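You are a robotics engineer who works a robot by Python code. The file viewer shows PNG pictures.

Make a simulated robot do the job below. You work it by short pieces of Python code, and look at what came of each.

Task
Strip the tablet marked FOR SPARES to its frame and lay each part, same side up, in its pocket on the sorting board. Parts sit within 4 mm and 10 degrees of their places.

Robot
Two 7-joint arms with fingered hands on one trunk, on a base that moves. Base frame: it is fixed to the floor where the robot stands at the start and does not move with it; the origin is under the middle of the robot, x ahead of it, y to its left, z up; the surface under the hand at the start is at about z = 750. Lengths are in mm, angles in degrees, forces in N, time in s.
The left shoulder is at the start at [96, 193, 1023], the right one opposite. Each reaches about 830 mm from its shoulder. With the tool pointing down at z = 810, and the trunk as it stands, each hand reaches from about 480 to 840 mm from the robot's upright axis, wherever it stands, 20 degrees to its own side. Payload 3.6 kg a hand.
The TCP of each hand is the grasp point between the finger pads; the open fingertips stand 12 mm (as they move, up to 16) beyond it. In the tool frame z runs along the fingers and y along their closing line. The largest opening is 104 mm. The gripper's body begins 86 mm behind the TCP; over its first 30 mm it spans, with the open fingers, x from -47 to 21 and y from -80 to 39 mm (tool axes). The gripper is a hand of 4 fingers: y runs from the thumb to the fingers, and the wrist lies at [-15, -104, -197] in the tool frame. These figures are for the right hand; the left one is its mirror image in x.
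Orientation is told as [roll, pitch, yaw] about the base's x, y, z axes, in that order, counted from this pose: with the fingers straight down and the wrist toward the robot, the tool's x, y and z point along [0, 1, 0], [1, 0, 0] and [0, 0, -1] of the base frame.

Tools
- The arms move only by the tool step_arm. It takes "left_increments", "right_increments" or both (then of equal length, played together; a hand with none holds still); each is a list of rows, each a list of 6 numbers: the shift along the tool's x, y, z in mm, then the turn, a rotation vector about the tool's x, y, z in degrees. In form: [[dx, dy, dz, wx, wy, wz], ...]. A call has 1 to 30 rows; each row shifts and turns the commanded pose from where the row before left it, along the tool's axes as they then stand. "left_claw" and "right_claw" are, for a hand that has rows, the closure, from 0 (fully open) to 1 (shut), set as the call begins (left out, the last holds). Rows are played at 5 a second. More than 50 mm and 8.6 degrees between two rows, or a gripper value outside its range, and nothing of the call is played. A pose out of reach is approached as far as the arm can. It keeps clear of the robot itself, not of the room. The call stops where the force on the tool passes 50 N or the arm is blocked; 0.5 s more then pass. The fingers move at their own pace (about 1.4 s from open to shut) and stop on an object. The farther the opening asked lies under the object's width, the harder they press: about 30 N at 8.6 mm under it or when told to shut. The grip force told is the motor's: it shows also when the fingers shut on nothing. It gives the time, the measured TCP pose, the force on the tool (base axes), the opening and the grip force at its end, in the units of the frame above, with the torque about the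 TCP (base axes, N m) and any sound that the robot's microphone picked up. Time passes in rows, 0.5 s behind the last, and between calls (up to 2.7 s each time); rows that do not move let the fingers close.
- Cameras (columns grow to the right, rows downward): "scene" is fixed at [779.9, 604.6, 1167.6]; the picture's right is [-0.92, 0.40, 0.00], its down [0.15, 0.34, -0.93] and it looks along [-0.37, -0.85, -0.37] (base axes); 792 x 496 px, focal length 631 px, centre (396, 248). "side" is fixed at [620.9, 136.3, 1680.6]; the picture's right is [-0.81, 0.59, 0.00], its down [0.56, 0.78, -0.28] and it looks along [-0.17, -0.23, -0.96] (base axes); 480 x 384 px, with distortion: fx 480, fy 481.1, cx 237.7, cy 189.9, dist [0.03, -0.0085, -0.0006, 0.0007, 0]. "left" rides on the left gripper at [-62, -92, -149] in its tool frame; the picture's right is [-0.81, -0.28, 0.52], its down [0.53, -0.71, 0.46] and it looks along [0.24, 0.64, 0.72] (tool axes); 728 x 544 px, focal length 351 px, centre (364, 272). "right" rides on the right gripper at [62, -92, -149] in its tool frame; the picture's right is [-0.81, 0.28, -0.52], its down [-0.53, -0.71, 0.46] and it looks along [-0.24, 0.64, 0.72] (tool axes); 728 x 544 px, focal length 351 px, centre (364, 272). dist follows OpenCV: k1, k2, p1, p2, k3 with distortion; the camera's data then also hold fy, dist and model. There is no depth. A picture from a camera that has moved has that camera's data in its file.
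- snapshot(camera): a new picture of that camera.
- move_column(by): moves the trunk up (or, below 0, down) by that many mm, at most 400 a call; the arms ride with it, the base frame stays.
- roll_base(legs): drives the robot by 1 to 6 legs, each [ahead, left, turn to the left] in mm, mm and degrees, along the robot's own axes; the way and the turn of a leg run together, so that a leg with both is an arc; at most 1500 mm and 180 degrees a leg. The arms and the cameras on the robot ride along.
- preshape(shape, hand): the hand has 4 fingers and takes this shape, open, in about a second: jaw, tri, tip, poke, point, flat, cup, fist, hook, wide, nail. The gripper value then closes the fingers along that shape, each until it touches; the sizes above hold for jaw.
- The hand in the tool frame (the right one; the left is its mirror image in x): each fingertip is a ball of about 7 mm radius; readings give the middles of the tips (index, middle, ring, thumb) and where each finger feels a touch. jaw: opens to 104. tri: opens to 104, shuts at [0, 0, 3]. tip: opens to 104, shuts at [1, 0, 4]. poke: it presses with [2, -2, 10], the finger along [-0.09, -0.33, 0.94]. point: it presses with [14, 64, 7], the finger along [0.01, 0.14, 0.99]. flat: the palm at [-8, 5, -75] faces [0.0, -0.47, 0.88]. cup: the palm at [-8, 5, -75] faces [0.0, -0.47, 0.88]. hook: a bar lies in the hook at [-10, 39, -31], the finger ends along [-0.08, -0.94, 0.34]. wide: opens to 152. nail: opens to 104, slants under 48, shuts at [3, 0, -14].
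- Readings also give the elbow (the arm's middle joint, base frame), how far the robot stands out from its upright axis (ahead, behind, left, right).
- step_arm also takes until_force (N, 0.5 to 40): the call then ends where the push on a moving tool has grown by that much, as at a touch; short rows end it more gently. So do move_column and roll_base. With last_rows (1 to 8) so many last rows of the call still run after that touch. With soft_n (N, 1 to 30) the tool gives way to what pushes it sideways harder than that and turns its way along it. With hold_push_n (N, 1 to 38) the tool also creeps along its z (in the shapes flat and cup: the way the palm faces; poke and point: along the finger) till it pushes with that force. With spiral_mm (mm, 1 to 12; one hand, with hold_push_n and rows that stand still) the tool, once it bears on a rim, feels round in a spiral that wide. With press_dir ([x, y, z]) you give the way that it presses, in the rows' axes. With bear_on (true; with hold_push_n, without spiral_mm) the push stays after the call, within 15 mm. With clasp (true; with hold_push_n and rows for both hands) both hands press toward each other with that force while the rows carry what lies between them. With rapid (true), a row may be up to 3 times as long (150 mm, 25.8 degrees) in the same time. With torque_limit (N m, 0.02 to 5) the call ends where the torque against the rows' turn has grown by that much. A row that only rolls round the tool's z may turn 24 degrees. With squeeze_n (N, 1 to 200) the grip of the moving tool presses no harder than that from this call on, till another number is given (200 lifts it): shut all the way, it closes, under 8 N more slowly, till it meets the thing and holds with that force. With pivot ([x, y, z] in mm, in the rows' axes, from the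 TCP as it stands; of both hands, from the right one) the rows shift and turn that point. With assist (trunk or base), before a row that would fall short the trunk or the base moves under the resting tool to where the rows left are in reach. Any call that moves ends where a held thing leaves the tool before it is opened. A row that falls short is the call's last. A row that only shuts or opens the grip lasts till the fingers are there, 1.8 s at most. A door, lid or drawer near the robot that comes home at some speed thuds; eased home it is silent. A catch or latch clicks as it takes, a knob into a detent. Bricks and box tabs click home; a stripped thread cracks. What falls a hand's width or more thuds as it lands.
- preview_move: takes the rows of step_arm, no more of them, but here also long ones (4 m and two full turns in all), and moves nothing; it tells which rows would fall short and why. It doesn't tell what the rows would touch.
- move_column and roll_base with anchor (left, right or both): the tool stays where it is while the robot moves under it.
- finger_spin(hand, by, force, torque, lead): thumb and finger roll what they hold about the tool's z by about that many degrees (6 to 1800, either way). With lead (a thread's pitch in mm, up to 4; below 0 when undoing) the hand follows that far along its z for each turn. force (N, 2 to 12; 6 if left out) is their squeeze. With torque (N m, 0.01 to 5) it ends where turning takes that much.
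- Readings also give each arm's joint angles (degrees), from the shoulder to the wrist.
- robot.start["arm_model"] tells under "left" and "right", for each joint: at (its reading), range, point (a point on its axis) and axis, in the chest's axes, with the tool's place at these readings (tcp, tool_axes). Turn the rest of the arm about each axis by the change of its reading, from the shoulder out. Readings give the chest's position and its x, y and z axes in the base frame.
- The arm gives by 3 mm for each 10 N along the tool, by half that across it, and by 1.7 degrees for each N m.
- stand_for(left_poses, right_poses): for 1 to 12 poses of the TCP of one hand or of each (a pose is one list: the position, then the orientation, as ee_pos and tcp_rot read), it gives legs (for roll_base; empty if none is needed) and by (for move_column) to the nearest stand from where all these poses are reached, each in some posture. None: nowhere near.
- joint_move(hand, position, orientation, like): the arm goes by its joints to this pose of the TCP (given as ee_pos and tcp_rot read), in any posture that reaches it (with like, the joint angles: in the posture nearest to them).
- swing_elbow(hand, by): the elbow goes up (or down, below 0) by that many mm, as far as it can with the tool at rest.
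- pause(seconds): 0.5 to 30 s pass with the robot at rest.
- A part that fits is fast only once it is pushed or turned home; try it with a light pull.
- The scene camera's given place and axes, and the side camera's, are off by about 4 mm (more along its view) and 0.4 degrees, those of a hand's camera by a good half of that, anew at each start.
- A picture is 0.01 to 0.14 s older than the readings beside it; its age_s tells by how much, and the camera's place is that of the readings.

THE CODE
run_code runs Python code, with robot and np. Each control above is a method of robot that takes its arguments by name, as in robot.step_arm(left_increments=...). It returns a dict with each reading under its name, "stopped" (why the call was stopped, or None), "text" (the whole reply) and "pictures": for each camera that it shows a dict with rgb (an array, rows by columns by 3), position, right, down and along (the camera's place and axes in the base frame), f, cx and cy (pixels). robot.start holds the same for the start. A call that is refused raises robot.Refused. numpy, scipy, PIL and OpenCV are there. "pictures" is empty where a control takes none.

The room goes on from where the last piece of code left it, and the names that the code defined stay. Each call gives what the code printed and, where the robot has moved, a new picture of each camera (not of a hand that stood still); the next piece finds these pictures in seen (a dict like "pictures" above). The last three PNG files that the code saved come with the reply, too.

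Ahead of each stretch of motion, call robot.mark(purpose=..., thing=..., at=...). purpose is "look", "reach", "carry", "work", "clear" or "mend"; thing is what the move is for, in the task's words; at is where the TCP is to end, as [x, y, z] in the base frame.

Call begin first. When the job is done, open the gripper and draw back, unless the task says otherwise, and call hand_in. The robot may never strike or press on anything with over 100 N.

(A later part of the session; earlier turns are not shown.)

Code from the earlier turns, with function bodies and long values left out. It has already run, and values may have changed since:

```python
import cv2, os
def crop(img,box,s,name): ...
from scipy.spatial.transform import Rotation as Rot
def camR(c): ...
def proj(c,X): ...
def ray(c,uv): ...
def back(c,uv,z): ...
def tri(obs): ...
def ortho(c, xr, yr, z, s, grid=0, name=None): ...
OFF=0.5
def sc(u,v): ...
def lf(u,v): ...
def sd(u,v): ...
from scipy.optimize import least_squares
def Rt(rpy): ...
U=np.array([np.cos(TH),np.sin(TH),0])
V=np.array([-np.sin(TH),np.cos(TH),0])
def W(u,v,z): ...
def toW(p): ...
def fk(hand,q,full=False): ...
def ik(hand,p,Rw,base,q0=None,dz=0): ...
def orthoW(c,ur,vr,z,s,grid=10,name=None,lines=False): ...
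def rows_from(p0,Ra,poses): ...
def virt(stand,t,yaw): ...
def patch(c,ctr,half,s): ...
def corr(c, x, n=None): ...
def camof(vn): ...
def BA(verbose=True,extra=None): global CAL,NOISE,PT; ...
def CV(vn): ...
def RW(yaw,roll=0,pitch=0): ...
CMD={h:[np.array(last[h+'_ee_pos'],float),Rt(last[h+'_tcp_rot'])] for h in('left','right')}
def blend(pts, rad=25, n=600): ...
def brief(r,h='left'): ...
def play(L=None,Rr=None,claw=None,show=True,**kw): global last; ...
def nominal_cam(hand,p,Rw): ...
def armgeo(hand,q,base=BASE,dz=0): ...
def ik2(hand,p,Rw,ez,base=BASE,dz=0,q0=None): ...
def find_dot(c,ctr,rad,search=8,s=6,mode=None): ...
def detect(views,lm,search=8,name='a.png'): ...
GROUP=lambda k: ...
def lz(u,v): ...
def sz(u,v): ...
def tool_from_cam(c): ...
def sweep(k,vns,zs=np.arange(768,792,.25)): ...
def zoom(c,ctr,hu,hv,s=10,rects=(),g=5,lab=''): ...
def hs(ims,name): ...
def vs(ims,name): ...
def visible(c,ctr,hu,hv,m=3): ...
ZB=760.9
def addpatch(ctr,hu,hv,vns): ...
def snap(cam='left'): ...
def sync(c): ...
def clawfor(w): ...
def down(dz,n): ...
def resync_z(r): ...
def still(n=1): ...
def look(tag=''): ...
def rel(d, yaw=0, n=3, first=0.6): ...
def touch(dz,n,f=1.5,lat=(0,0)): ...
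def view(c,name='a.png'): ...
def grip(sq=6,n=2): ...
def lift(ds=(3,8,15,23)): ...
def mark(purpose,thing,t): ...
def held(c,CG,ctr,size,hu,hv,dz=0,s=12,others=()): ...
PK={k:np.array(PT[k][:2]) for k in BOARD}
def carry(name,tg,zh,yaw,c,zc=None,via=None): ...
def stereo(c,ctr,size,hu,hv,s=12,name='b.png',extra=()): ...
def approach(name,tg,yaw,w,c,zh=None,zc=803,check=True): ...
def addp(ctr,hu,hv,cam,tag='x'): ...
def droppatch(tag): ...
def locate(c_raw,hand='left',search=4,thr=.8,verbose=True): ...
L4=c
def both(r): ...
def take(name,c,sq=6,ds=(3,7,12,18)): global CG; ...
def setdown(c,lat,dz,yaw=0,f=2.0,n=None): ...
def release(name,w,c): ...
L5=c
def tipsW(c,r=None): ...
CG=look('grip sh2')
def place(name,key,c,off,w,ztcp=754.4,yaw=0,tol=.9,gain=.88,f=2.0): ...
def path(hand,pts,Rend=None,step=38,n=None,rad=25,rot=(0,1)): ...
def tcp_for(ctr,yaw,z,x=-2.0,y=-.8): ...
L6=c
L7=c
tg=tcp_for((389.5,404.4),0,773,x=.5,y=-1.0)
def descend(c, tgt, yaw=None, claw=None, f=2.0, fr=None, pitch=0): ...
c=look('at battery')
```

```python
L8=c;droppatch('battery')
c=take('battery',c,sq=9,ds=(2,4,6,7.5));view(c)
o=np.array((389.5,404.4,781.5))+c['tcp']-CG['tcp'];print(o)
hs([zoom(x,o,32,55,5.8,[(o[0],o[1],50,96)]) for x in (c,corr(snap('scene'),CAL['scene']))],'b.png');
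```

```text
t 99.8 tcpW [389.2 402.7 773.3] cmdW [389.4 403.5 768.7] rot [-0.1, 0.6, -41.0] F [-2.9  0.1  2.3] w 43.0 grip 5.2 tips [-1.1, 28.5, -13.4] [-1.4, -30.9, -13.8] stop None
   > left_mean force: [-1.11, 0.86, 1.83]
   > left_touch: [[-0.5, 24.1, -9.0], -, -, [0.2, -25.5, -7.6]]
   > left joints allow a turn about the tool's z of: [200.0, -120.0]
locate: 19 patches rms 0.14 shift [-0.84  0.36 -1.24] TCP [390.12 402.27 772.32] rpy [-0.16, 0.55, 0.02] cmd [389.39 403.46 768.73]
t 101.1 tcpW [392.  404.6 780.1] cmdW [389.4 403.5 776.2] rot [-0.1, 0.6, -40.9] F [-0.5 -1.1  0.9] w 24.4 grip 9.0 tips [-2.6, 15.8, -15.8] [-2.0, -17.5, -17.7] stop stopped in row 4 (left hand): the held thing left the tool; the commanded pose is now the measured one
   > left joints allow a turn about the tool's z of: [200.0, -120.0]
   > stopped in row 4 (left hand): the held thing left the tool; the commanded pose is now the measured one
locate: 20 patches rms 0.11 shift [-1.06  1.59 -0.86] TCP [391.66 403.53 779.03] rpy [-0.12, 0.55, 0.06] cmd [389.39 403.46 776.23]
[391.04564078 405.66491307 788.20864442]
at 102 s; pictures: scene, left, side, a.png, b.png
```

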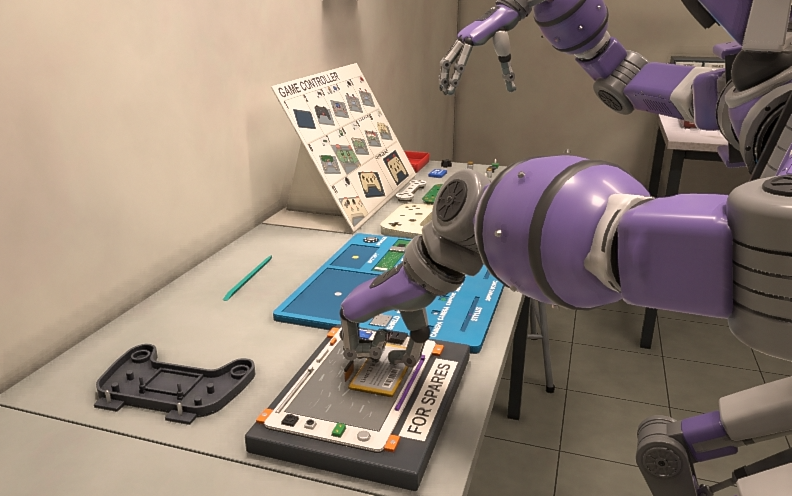

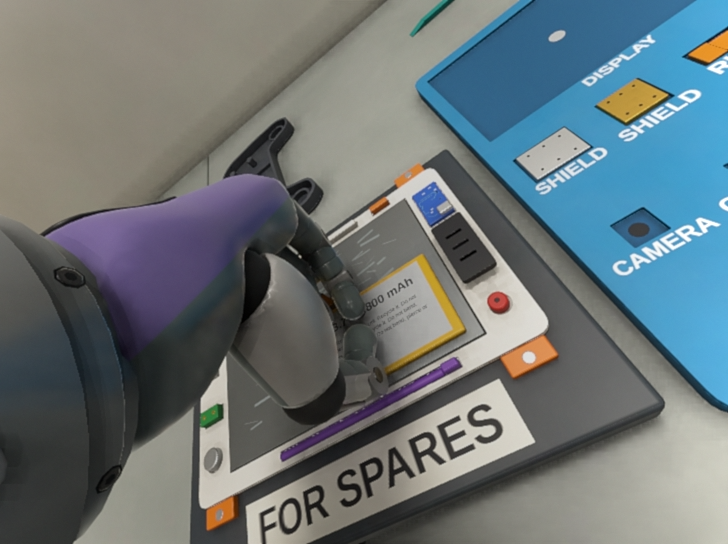

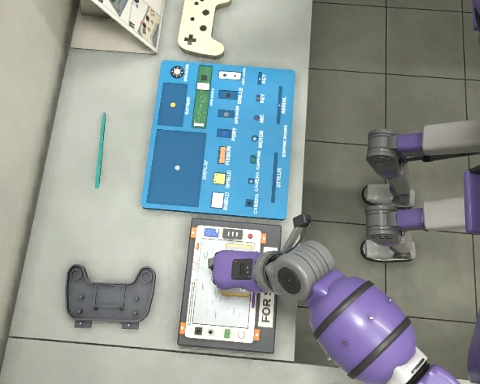

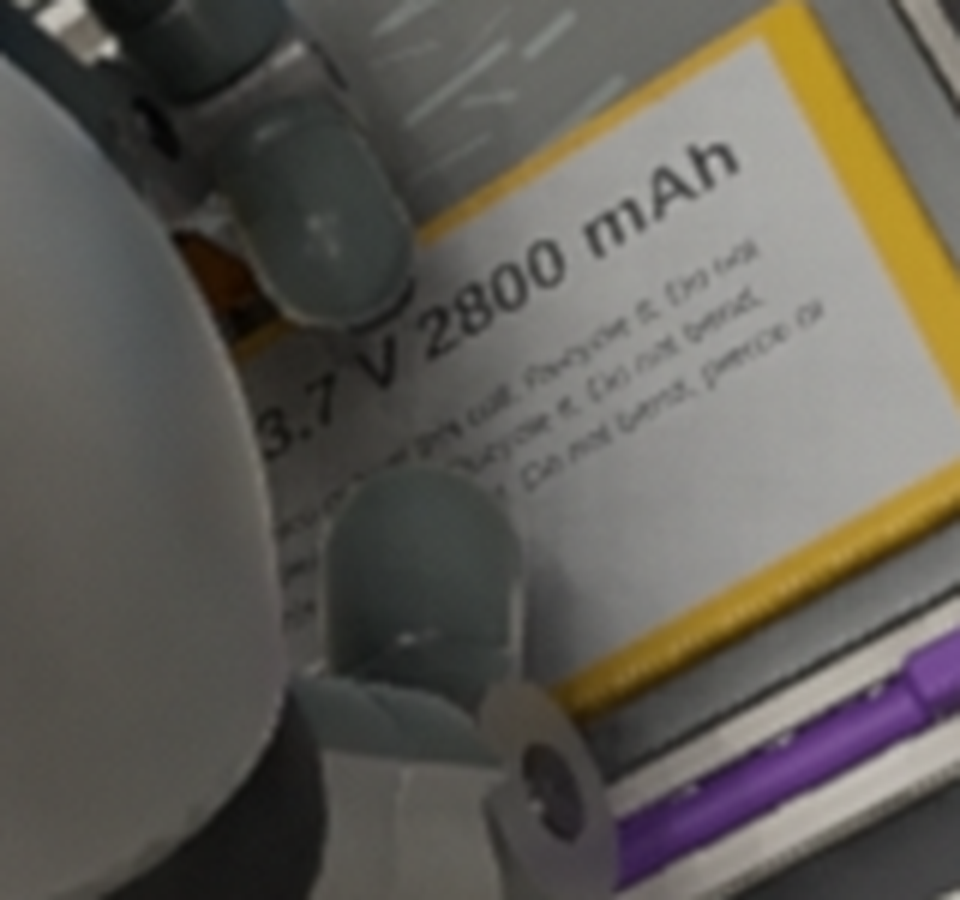

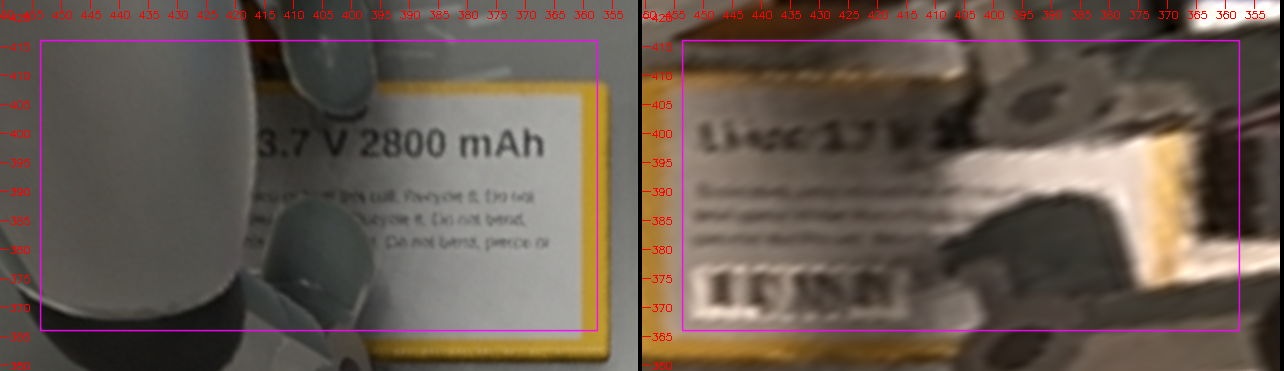

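```python
for v in (392,373): addp((402,v,781.5),5,9,L4,'battery')
c=look('after slip');sync(c)
mark('mend','battery',(390.1,403.3,772.9))
r=play(still(1),claw=clawfor(49.3),show=False)
d=np.array((390.1,403.3,773.0))-c['tcp'];p,Rw=CMD['left']
r=play([(p+W(d[0],d[1],d[2]*t),RW(0)) for t in(.15,.5,.75,.9,1)],until_force=2.0);c=look('at battery');view(c);print(tipsW(c))
```

```text
locate: 20 patches rms 0.07 shift [-0.96  1.69 -0.81] TCP [391.56 403.43 778.91] rpy [-0.15, 0.58, 0.05] cmd [389.39 403.46 776.23]
t 104.2 tcpW [390.3 403.7 773.5] cmdW [390.1 403.3 773. ] rot [0.0, 0.1, -41.0] F [0.3 0.4 0.8] w 49.8 grip 0.1 tips [-0.5, 32.5, -13.1] [-0.2, -32.3, -13.3] stop None
   > left_touch: [-, -, -, [0.9, -32.9, -5.7]]
   > left joints allow a turn about the tool's z of: [210.0, -120.0]
locate: 19 patches rms 0.12 shift [ 0.13  1.65 -0.34] TCP [389.38 403.55 772.83] rpy [0.02, 0.04, 0.03] cmd [390.1 403.3 773. ]
[array([421.9, 403.1, 785.9]), array([357.1, 403.3, 786.1])]
at 104 s; pictures: scene, left, side, a.png
```

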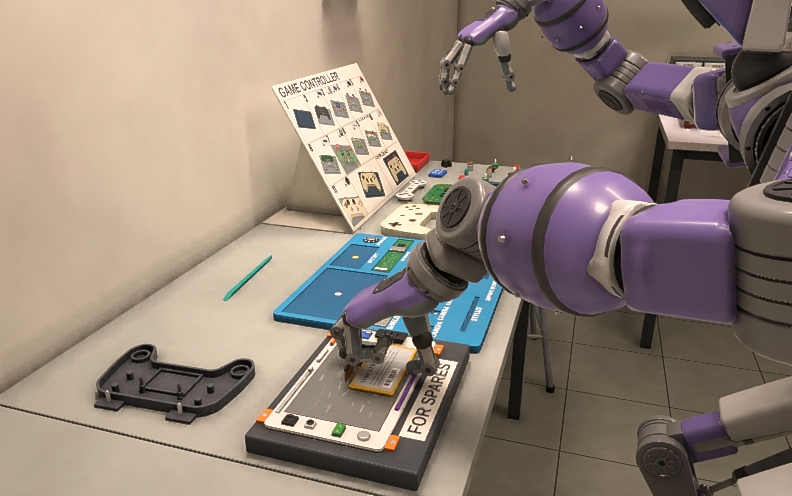

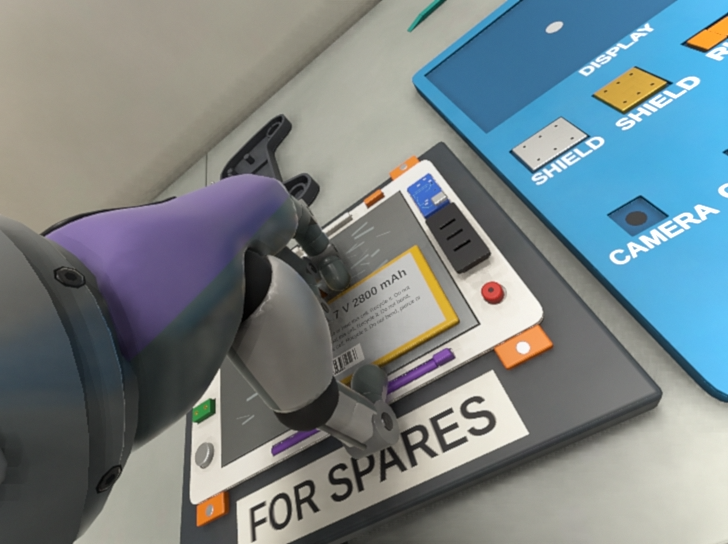

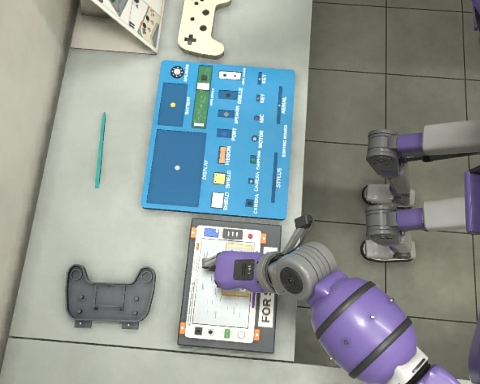

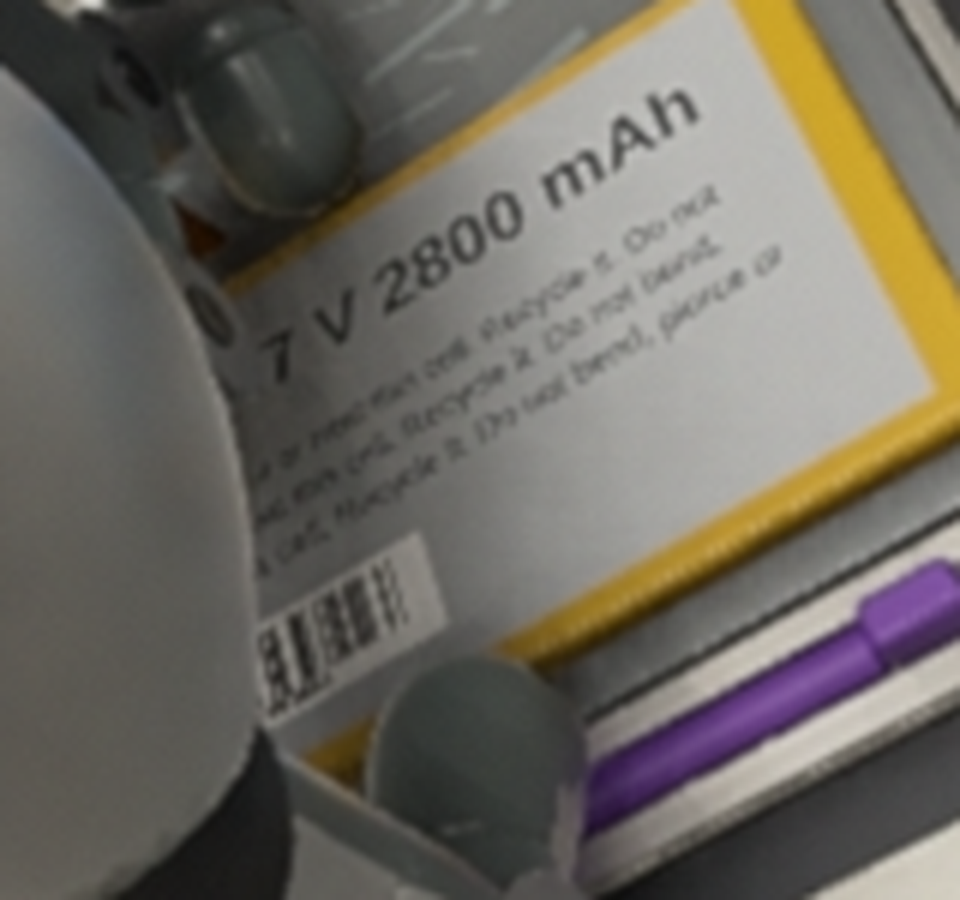

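```python
r=grip(18,3);CG=look('grip battery');view(CG);print(tipsW(CG))
```

```text
t 105.8 tcpW [389.3 405.1 772.2] cmdW [390.1 403.3 773. ] rot [0.0, 0.2, -41.0] F [-4.3  1.2  1.1] w 44.4 grip 8.9 tips [-0.6, 30.5, -15.0] [-0.8, -29.1, -15.8] stop None
   > left_mean force: [-0.95, 0.95, 0.87]
   > left_touch: [[1.5, 25.6, -7.7], -, -, [0.6, -22.9, -7.8]]
   > left joints allow a turn about the tool's z of: [210.0, -120.0]
locate: 20 patches rms 0.16 shift [-0.28  2.05 -0.32] TCP [388.68 404.07 772.3 ] rpy [-0.05, 0.21, 0.05] cmd [390.1 403.3 773. ]
[array([419.2, 403.5, 787.2]), array([359.6, 403.3, 788.2])]
at 106 s; pictures: scene, left, side, a.png
```

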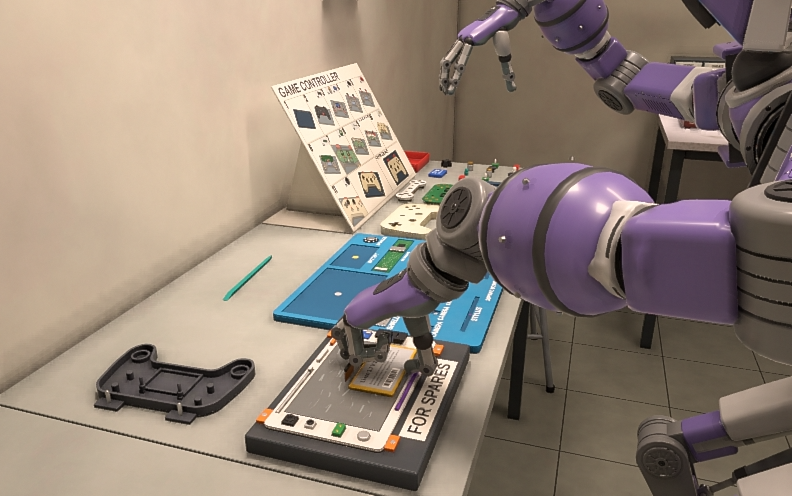

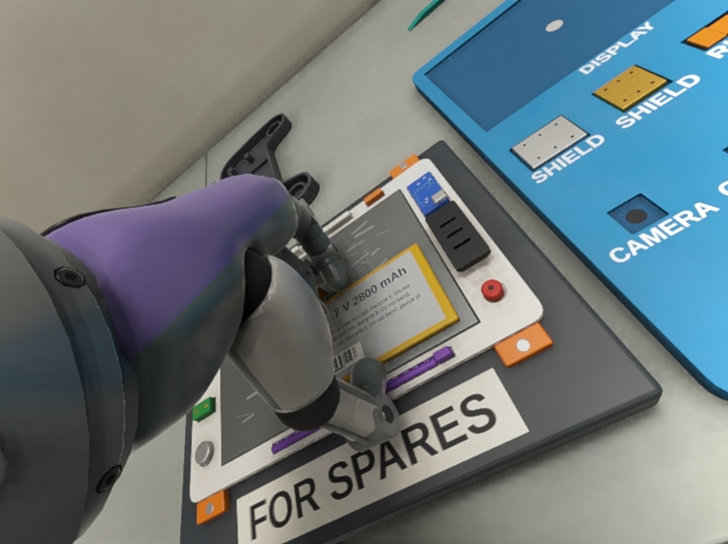

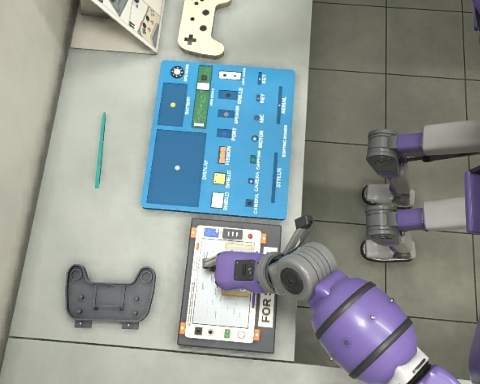

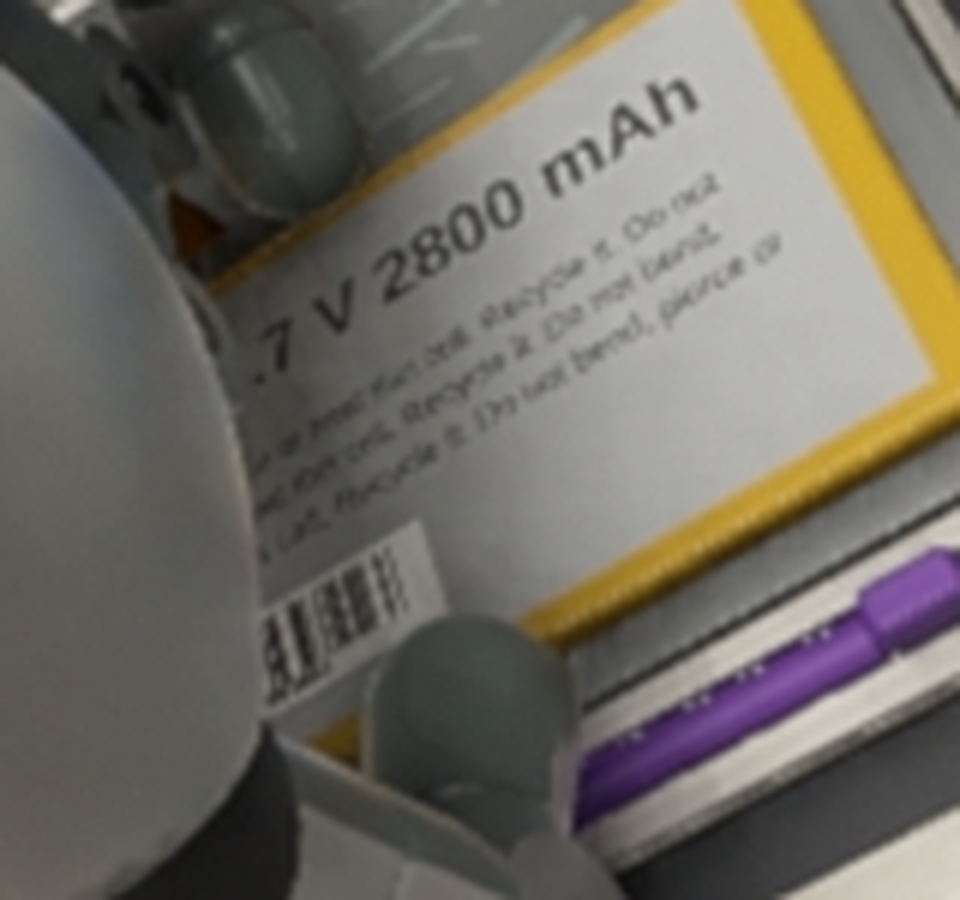

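```python
droppatch('battery')
mark('carry','battery',CG['tcp']+[0,0,8])
r=lift((1.2,2.4,3.6,4.8,6,7.2));c=look('lift battery');view(c)
o=np.array((389.5,404.4,781.5))+c['tcp']-CG['tcp'];print(o)
hs([zoom(x,o,32,55,5.8,[(o[0],o[1],50,96)]) for x in (c,corr(snap('scene'),CAL['scene']))],'b.png');
```

```text
t 107.4 tcpW [390.4 403.7 779.9] cmdW [390.1 403.3 780.2] rot [0.0, 0.1, -40.9] F [-0.7 -0.7  0.1] w 43.7 grip 18.2 tips [-1.5, 29.9, -12.5] [-2.1, -28.8, -14.5] stop None
   > left_touch: [[2.1, 25.7, -6.2], -, -, [0.9, -25.1, -6.0]]
   > left joints allow a turn about the tool's z of: [210.0, -120.0]
   > heard: pop
locate: 20 patches rms 0.13 shift [-1.91  0.35 -0.7 ] TCP [390.38 403.36 779.77] rpy [0.02, 0.04, 0.06] cmd [390.1 403.3 780.2]
[391.19851858 403.68430979 788.97303476]
at 107 s; pictures: scene, left, side, a.png, b.png
```

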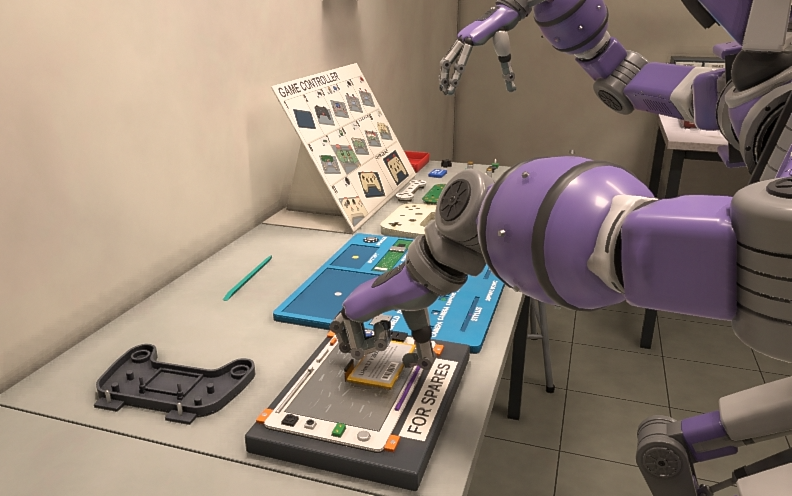

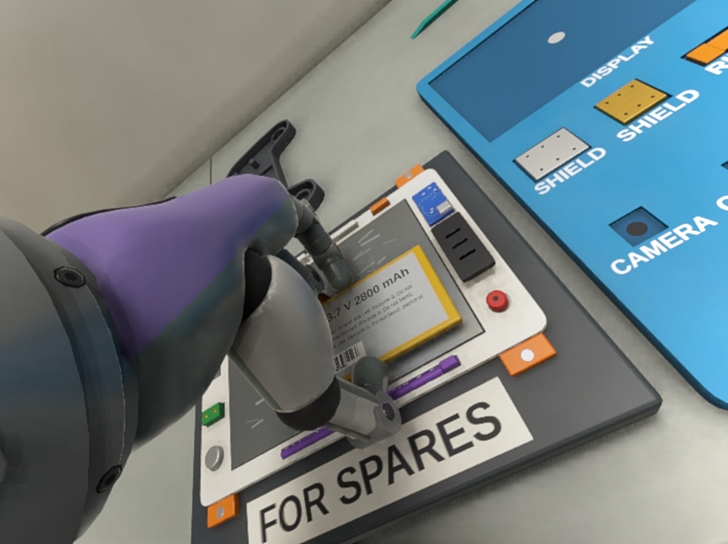

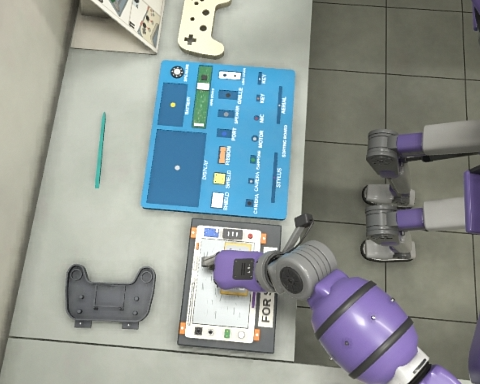

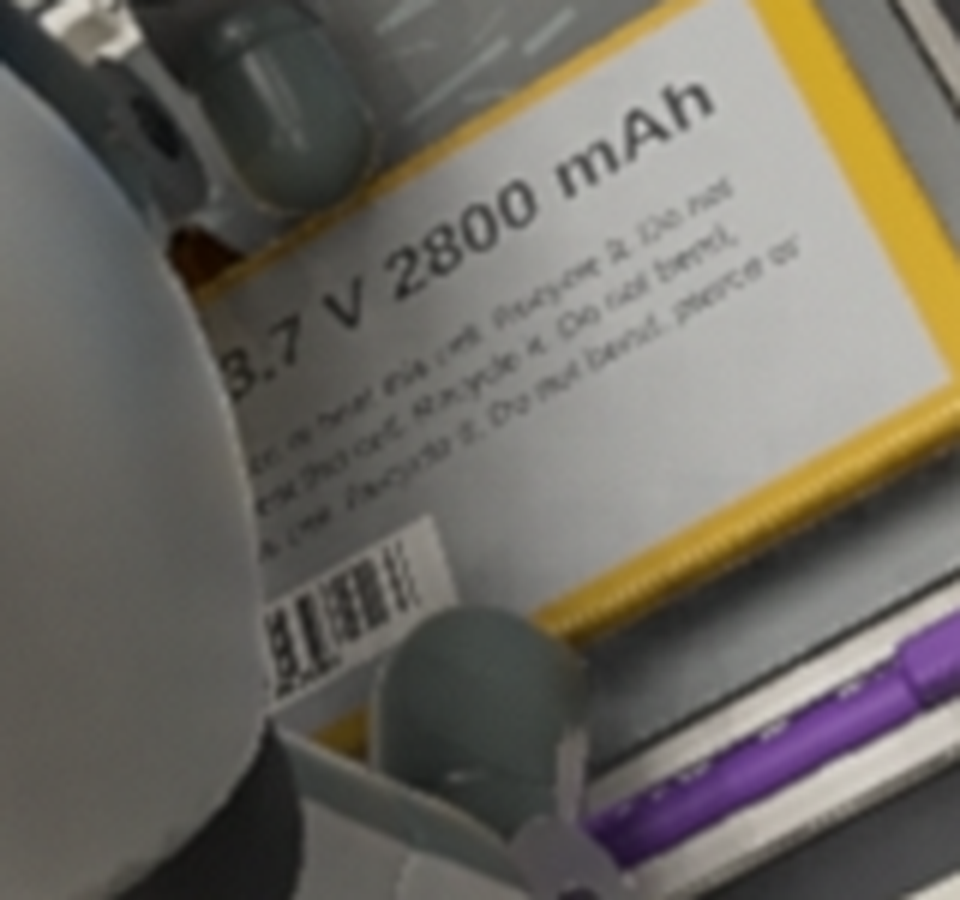

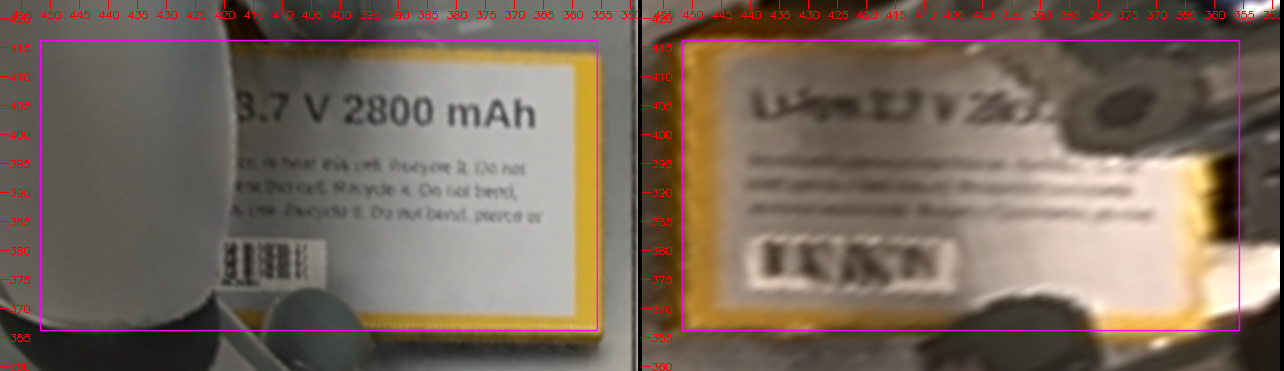

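```python
off=np.array([.4,.3,8.2]);tg=PK['battery']-off[:2];p=c['tcp']
c=carry('battery',tg,764,0,c,via=[W(p[0],p[1],812),W(tg[0]-15,tg[1]+30,800),W(*tg,777)])
cr=stereo(c,c['tcp']+off,(50,96),32,55,s=5.8);view(c)
```

```text
t 111.0 tcpW [553.8  69.3 764.4] cmdW [554.3  69.4 764. ] rot [0.3, -0.1, -41.0] F [ 0.3  0.8 -1. ] w 43.5 grip 17.6 tips [-1.5, 29.9, -12.5] [-2.1, -28.8, -14.5] stop None
   > left_touch: [[3.3, 26.4, -7.1], -, -, [0.8, -23.4, -5.4]]
   > left joints allow a turn about the tool's z of: [80.0, -60.0]
locate: 5 patches rms 0.04 shift [-1.13  1.85 -1.26] TCP [553.98  68.97 763.12] rpy [0.12, -0.16, -0.03] cmd [554.26  69.37 764.  ]
slopes L [0.69 0.45] R [0.67 0.58] ctr [554.38  69.27 771.32]
at 111 s; pictures: scene, left, side, b.png, a.png
```

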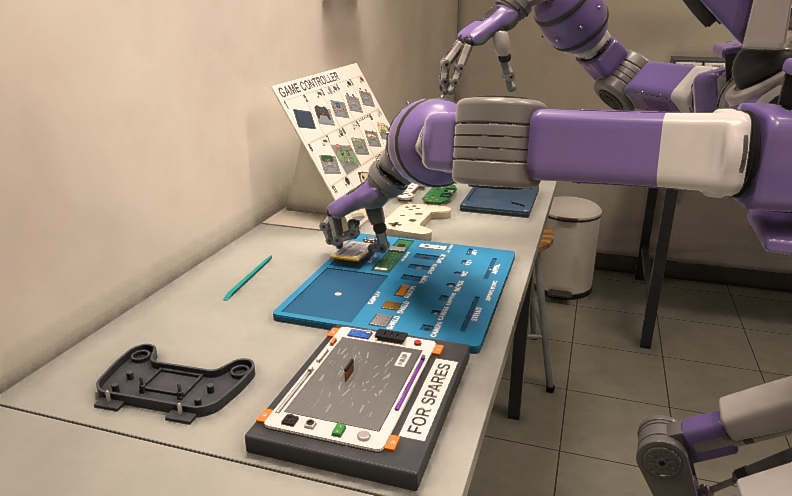

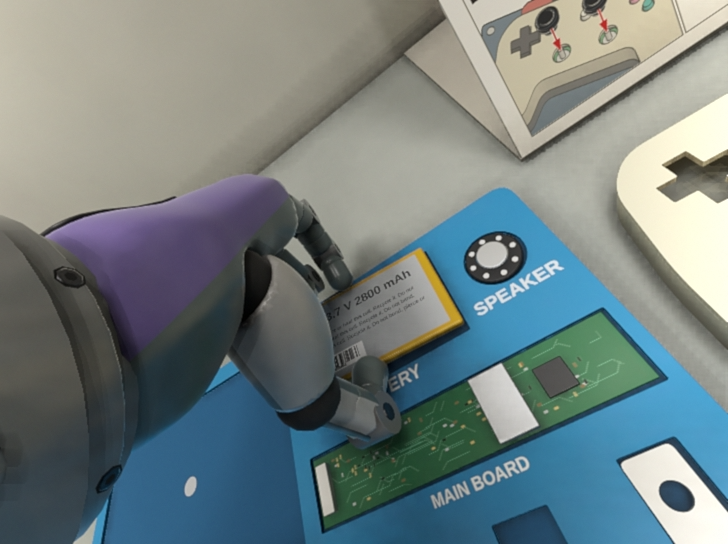

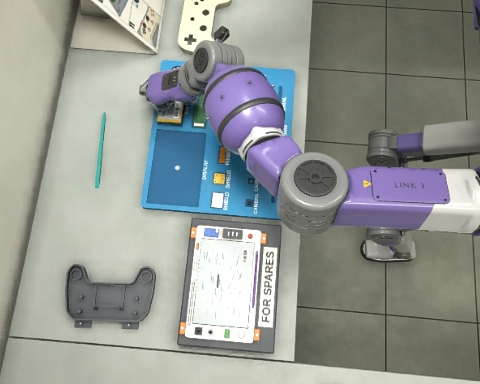

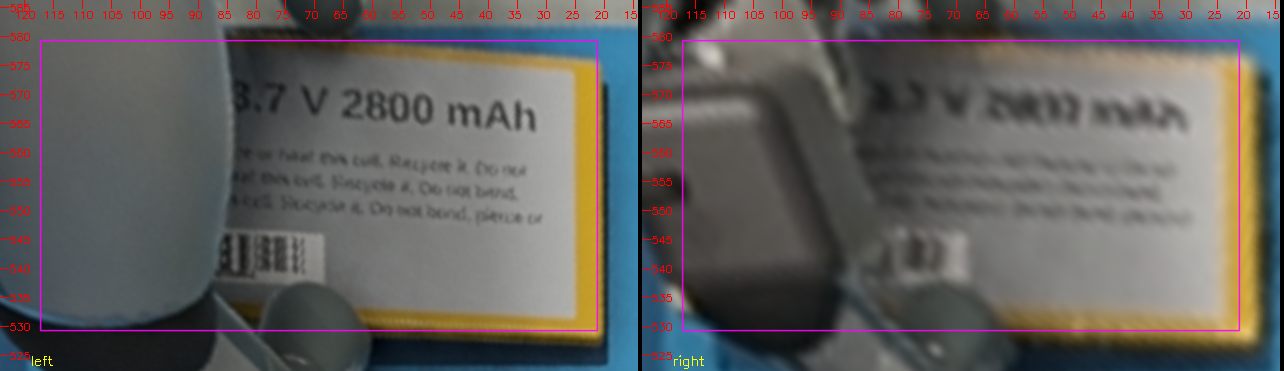

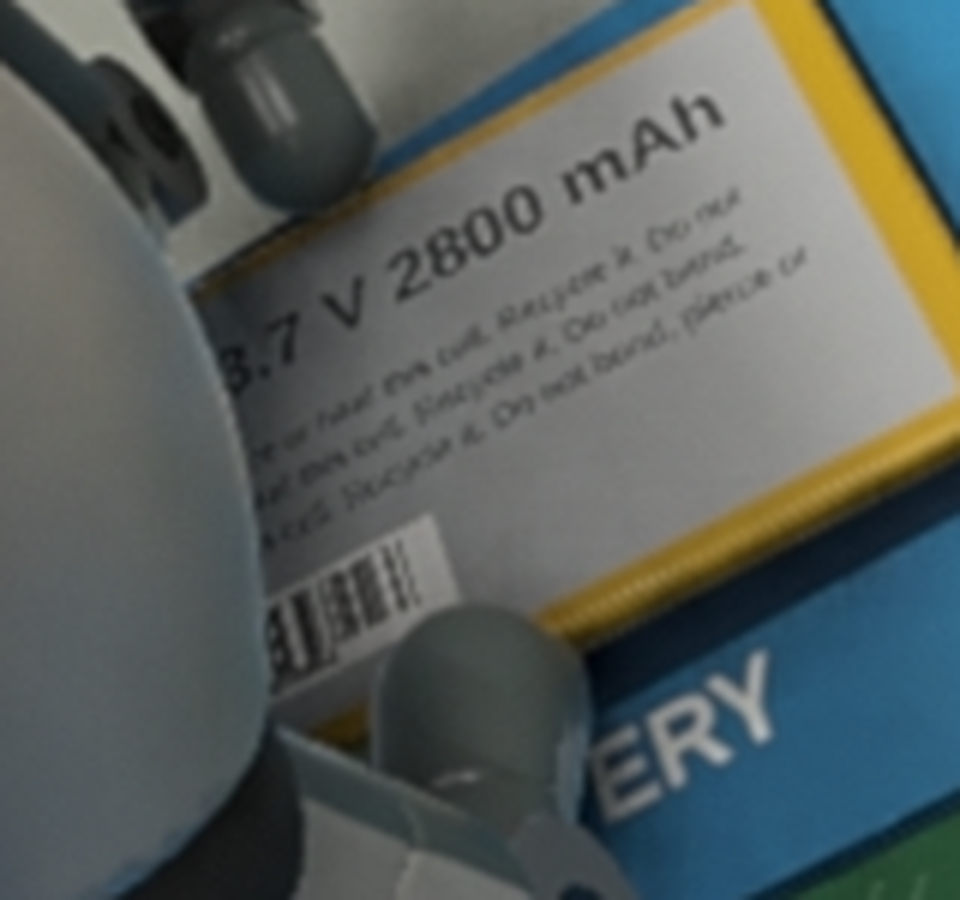

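```python
def planeview(c,Rp,tp,ur,vr,s):
    # rectify a part's plane; Rp,tp in W axes
    H=int((ur[1]-ur[0])*s);Wd=int((vr[1]-vr[0])*s)
    us=ur[1]-(np.arange(H)+.5)/s;vs_=vr[1]-(np.arange(Wd)+.5)/s
    Xl=np.stack([us[:,None]+0*vs_[None],vs_[None]+0*us[:,None],np.zeros((H,Wd))],-1)@Rp.T+tp
    uv=proj(c,Xl@np.array([U,V,[0,0,1]])).astype(np.float32)
    return cv2.remap(c['rgb'],uv[...,0]-OFF,uv[...,1]-OFF,cv2.INTER_CUBIC)
def fitpose(cams,ref,ctr0,guess,pts,h=6,search=3,thr=.75,x0=None):
    B=np.array([U,V,[0,0,1]]);x=np.r_[guess,0,0,0] if x0 is None else x0;s=5
    for it in range(3):
        Rp=Rot.from_rotvec(np.radians(x[3:])).as_matrix();obs=[]
        for a,b in pts:
            t=planeview(ref,np.eye(3),np.array(ctr0),(a-h,a+h),(b-h,b+h),s).astype(np.float32).mean(2)
            for ci,c in enumerate(cams):
                im=planeview(c,Rp,x[:3],(a-h-search,a+h+search),(b-h-search,b+h+search),s).astype(np.float32).mean(2)
                hp=lambda i,g:cv2.GaussianBlur(i,(0,0),g)-cv2.GaussianBlur(i,(0,0),14)
                m=cv2.matchTemplate(hp(im,2),hp(t,2 if ci==0 else 3.5),cv2.TM_CCOEFF_NORMED);i,j=np.unravel_index(m.argmax(),m.shape)
                if m[i,j]<thr or min(i,j)==0 or max(i,j)==m.shape[0]-1: continue
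                di=.5*(m[i-1,j]-m[i+1,j])/(m[i-1,j]-2*m[i,j]+m[i+1,j]);dj=.5*(m[i,j-1]-m[i,j+1])/(m[i,j-1]-2*m[i,j]+m[i,j+1])
                obs.append((ci,np.array([a,b,0.]),proj(c,(Rp@[a+search-(i+di)/s,b+search-(j+dj)/s,0]+x[:3])@B)))
        def f(y):
            Rq=Rot.from_rotvec(np.radians(y[3:])).as_matrix()
            return np.r_[np.concatenate([(proj(cams[ci],(Rq@p+y[:3])@B)-uv)/.2 for ci,p,uv in obs]),(y[:3]-guess)/[3,3,1.],y[3:]/8]
        r=least_squares(f,x,loss='soft_l1');x=r.x
    print('fit',len(obs),[sum(o[0]==i for o in obs) for i in range(len(cams))],'rms',(np.sqrt((r.fun[:-6]**2).mean())*.2).round(2),x.round(2))
    return x
bp=[(13,10),(13,0),(13,-10),(13,-22),(13,-33),(0,5),(0,-8),(0,-20),(0,-33),(-12,4),(-12,8),(21,-43),(-21,-43)]
x=fitpose([c,cr],L4,(389.5,404.4,781.5),c['tcp']+off,bp)
```

```text
fit 21 [10, 11] rms 0.08 [5.5536e+02 6.8650e+01 7.7103e+02 6.1000e+00 4.0000e-02 4.5000e-01]
at 111 s; pictures: none, as the robot has not moved
```

```python
off=x[:3]-c['tcp'];addp((534.5,-17,ZB),5,8,c,'board');addp((523,55,ZB),5,7,c,'board')
e=PK['battery']-x[:2]
c=setdown(c,.9*e,c['tcp'][2]-754.6+.6,-.4,2.0);cr=locate(snap('right'),'right',verbose=False)
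x=fitpose([c,cr],L4,(389.5,404.4,781.5),c['tcp']+off,bp);print('err',x[:2]-PK['battery'])
cr=stereo(c,(*PK['battery'],762.6),(50,96),32,55,s=5.8)
```

```text
t 114.3 tcpW [553.   70.3 755. ] cmdW [553.6  70.3 754.9] rot [0.0, -0.1, -41.5] F [-0.5  0.1  0.9] w 46.1 grip 18.3 tips [-2.3, 31.2, -12.7] [-2.5, -28.8, -14.3] stop stopped in row 12 (left hand): the force on the tool changed by as much as was asked; the commanded pose now lies on the row's line, as far along as the tool got
   > left_touch: [[2.0, 26.8, -7.0], -, -, [1.3, -22.8, -7.1]]
   > left joints allow a turn about the tool's z of: [80.0, -60.0]
   > stopped in row 12 (left hand): the force on the tool changed by as much as was asked; the commanded pose now lies on the row's line, as far along as the tool got
locate: 7 patches rms 0.08 shift [-0.1   1.19 -0.03] TCP [552.93  70.54 755.03] rpy [0.04, -0.2, -0.57] cmd [553.62  70.29 754.88]
fit 21 [10, 11] rms 0.1 [ 5.5487e+02  7.0440e+01  7.6298e+02  6.3000e-01  2.6000e-01 -2.6000e-01]
err [0.21035432 0.76798193]
slopes L [0.7  0.43] R [0.66 0.57] ctr [554.66  69.67 762.6 ]
at 114 s; pictures: scene, left, side, b.png
```

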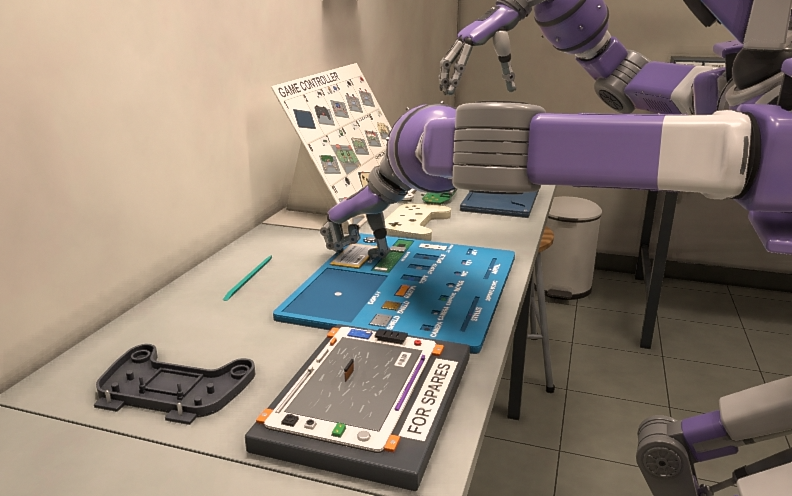

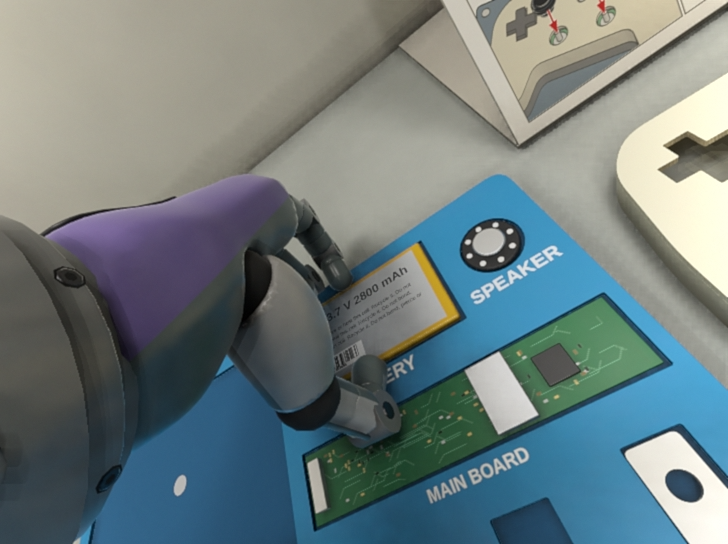

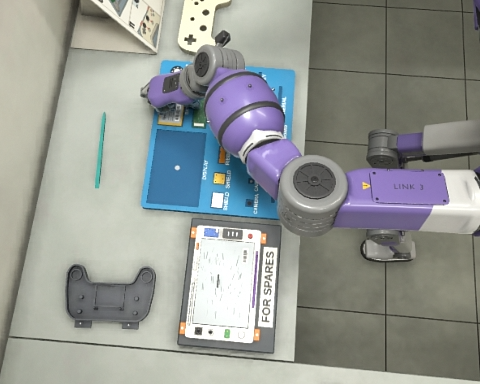

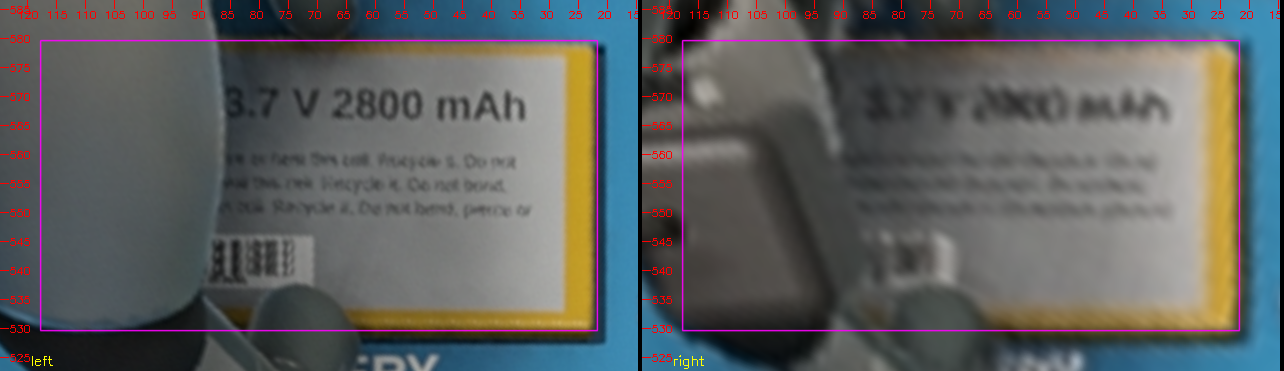

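```python
c=release('battery',49.5,c);cr=locate(snap('right'),'right',verbose=False)
x=fitpose([c,cr],L4,(389.5,404.4,781.5),np.r_[PK['battery'],762.6],bp);print('err',x[:2]-PK['battery'])
rd=[(411.4,428.4,102,157)]
vs([zoom(x_,(411,428,777),58,88,7,rd) for x_ in (CV('left0'),)],'a.png')
vs([zoom(x_,(528.7,207.5,ZB),58,88,7,[(*PK['display'],104.4,159.4)]) for x_ in (CV('left1'),)],'b.png');
hs([zoom(x_,(423,428.4,792),8,18,12,[(423.3,428.4,2.6,24)]) for x_ in (L4,L5,L6 if False else L7)],'c.png');
```

```text
t 115.0 tcpW [552.7  69.6 757.3] cmdW [553.6  70.3 754.9] rot [0.0, -0.2, -41.5] F [-1.9  0.8  3.6] w 46.8 grip 0.0 tips [-2.4, 30.1, -11.3] [-0.9, -29.8, -14.0] stop None
   > left_mean force: [-0.39, 0.69, 1.38]
   > left_touch: [[-5.5, 27.7, -4.5], -, -, -]
   > left joints allow a turn about the tool's z of: [80.0, -60.0]
locate: 7 patches rms 0.05 shift [-1.35  1.56 -0.06] TCP [553.16  70.64 756.5 ] rpy [0.11, -0.46, -0.5] cmd [553.62  70.29 754.88]
fit 21 [10, 11] rms 0.11 [ 5.5461e+02  7.0740e+01  7.6237e+02 -3.0000e-02  1.3000e-01 -3.5000e-01]
err [-0.04682381  1.07071201]
at 115 s; pictures: scene, side, a.png, b.png, c.png
```

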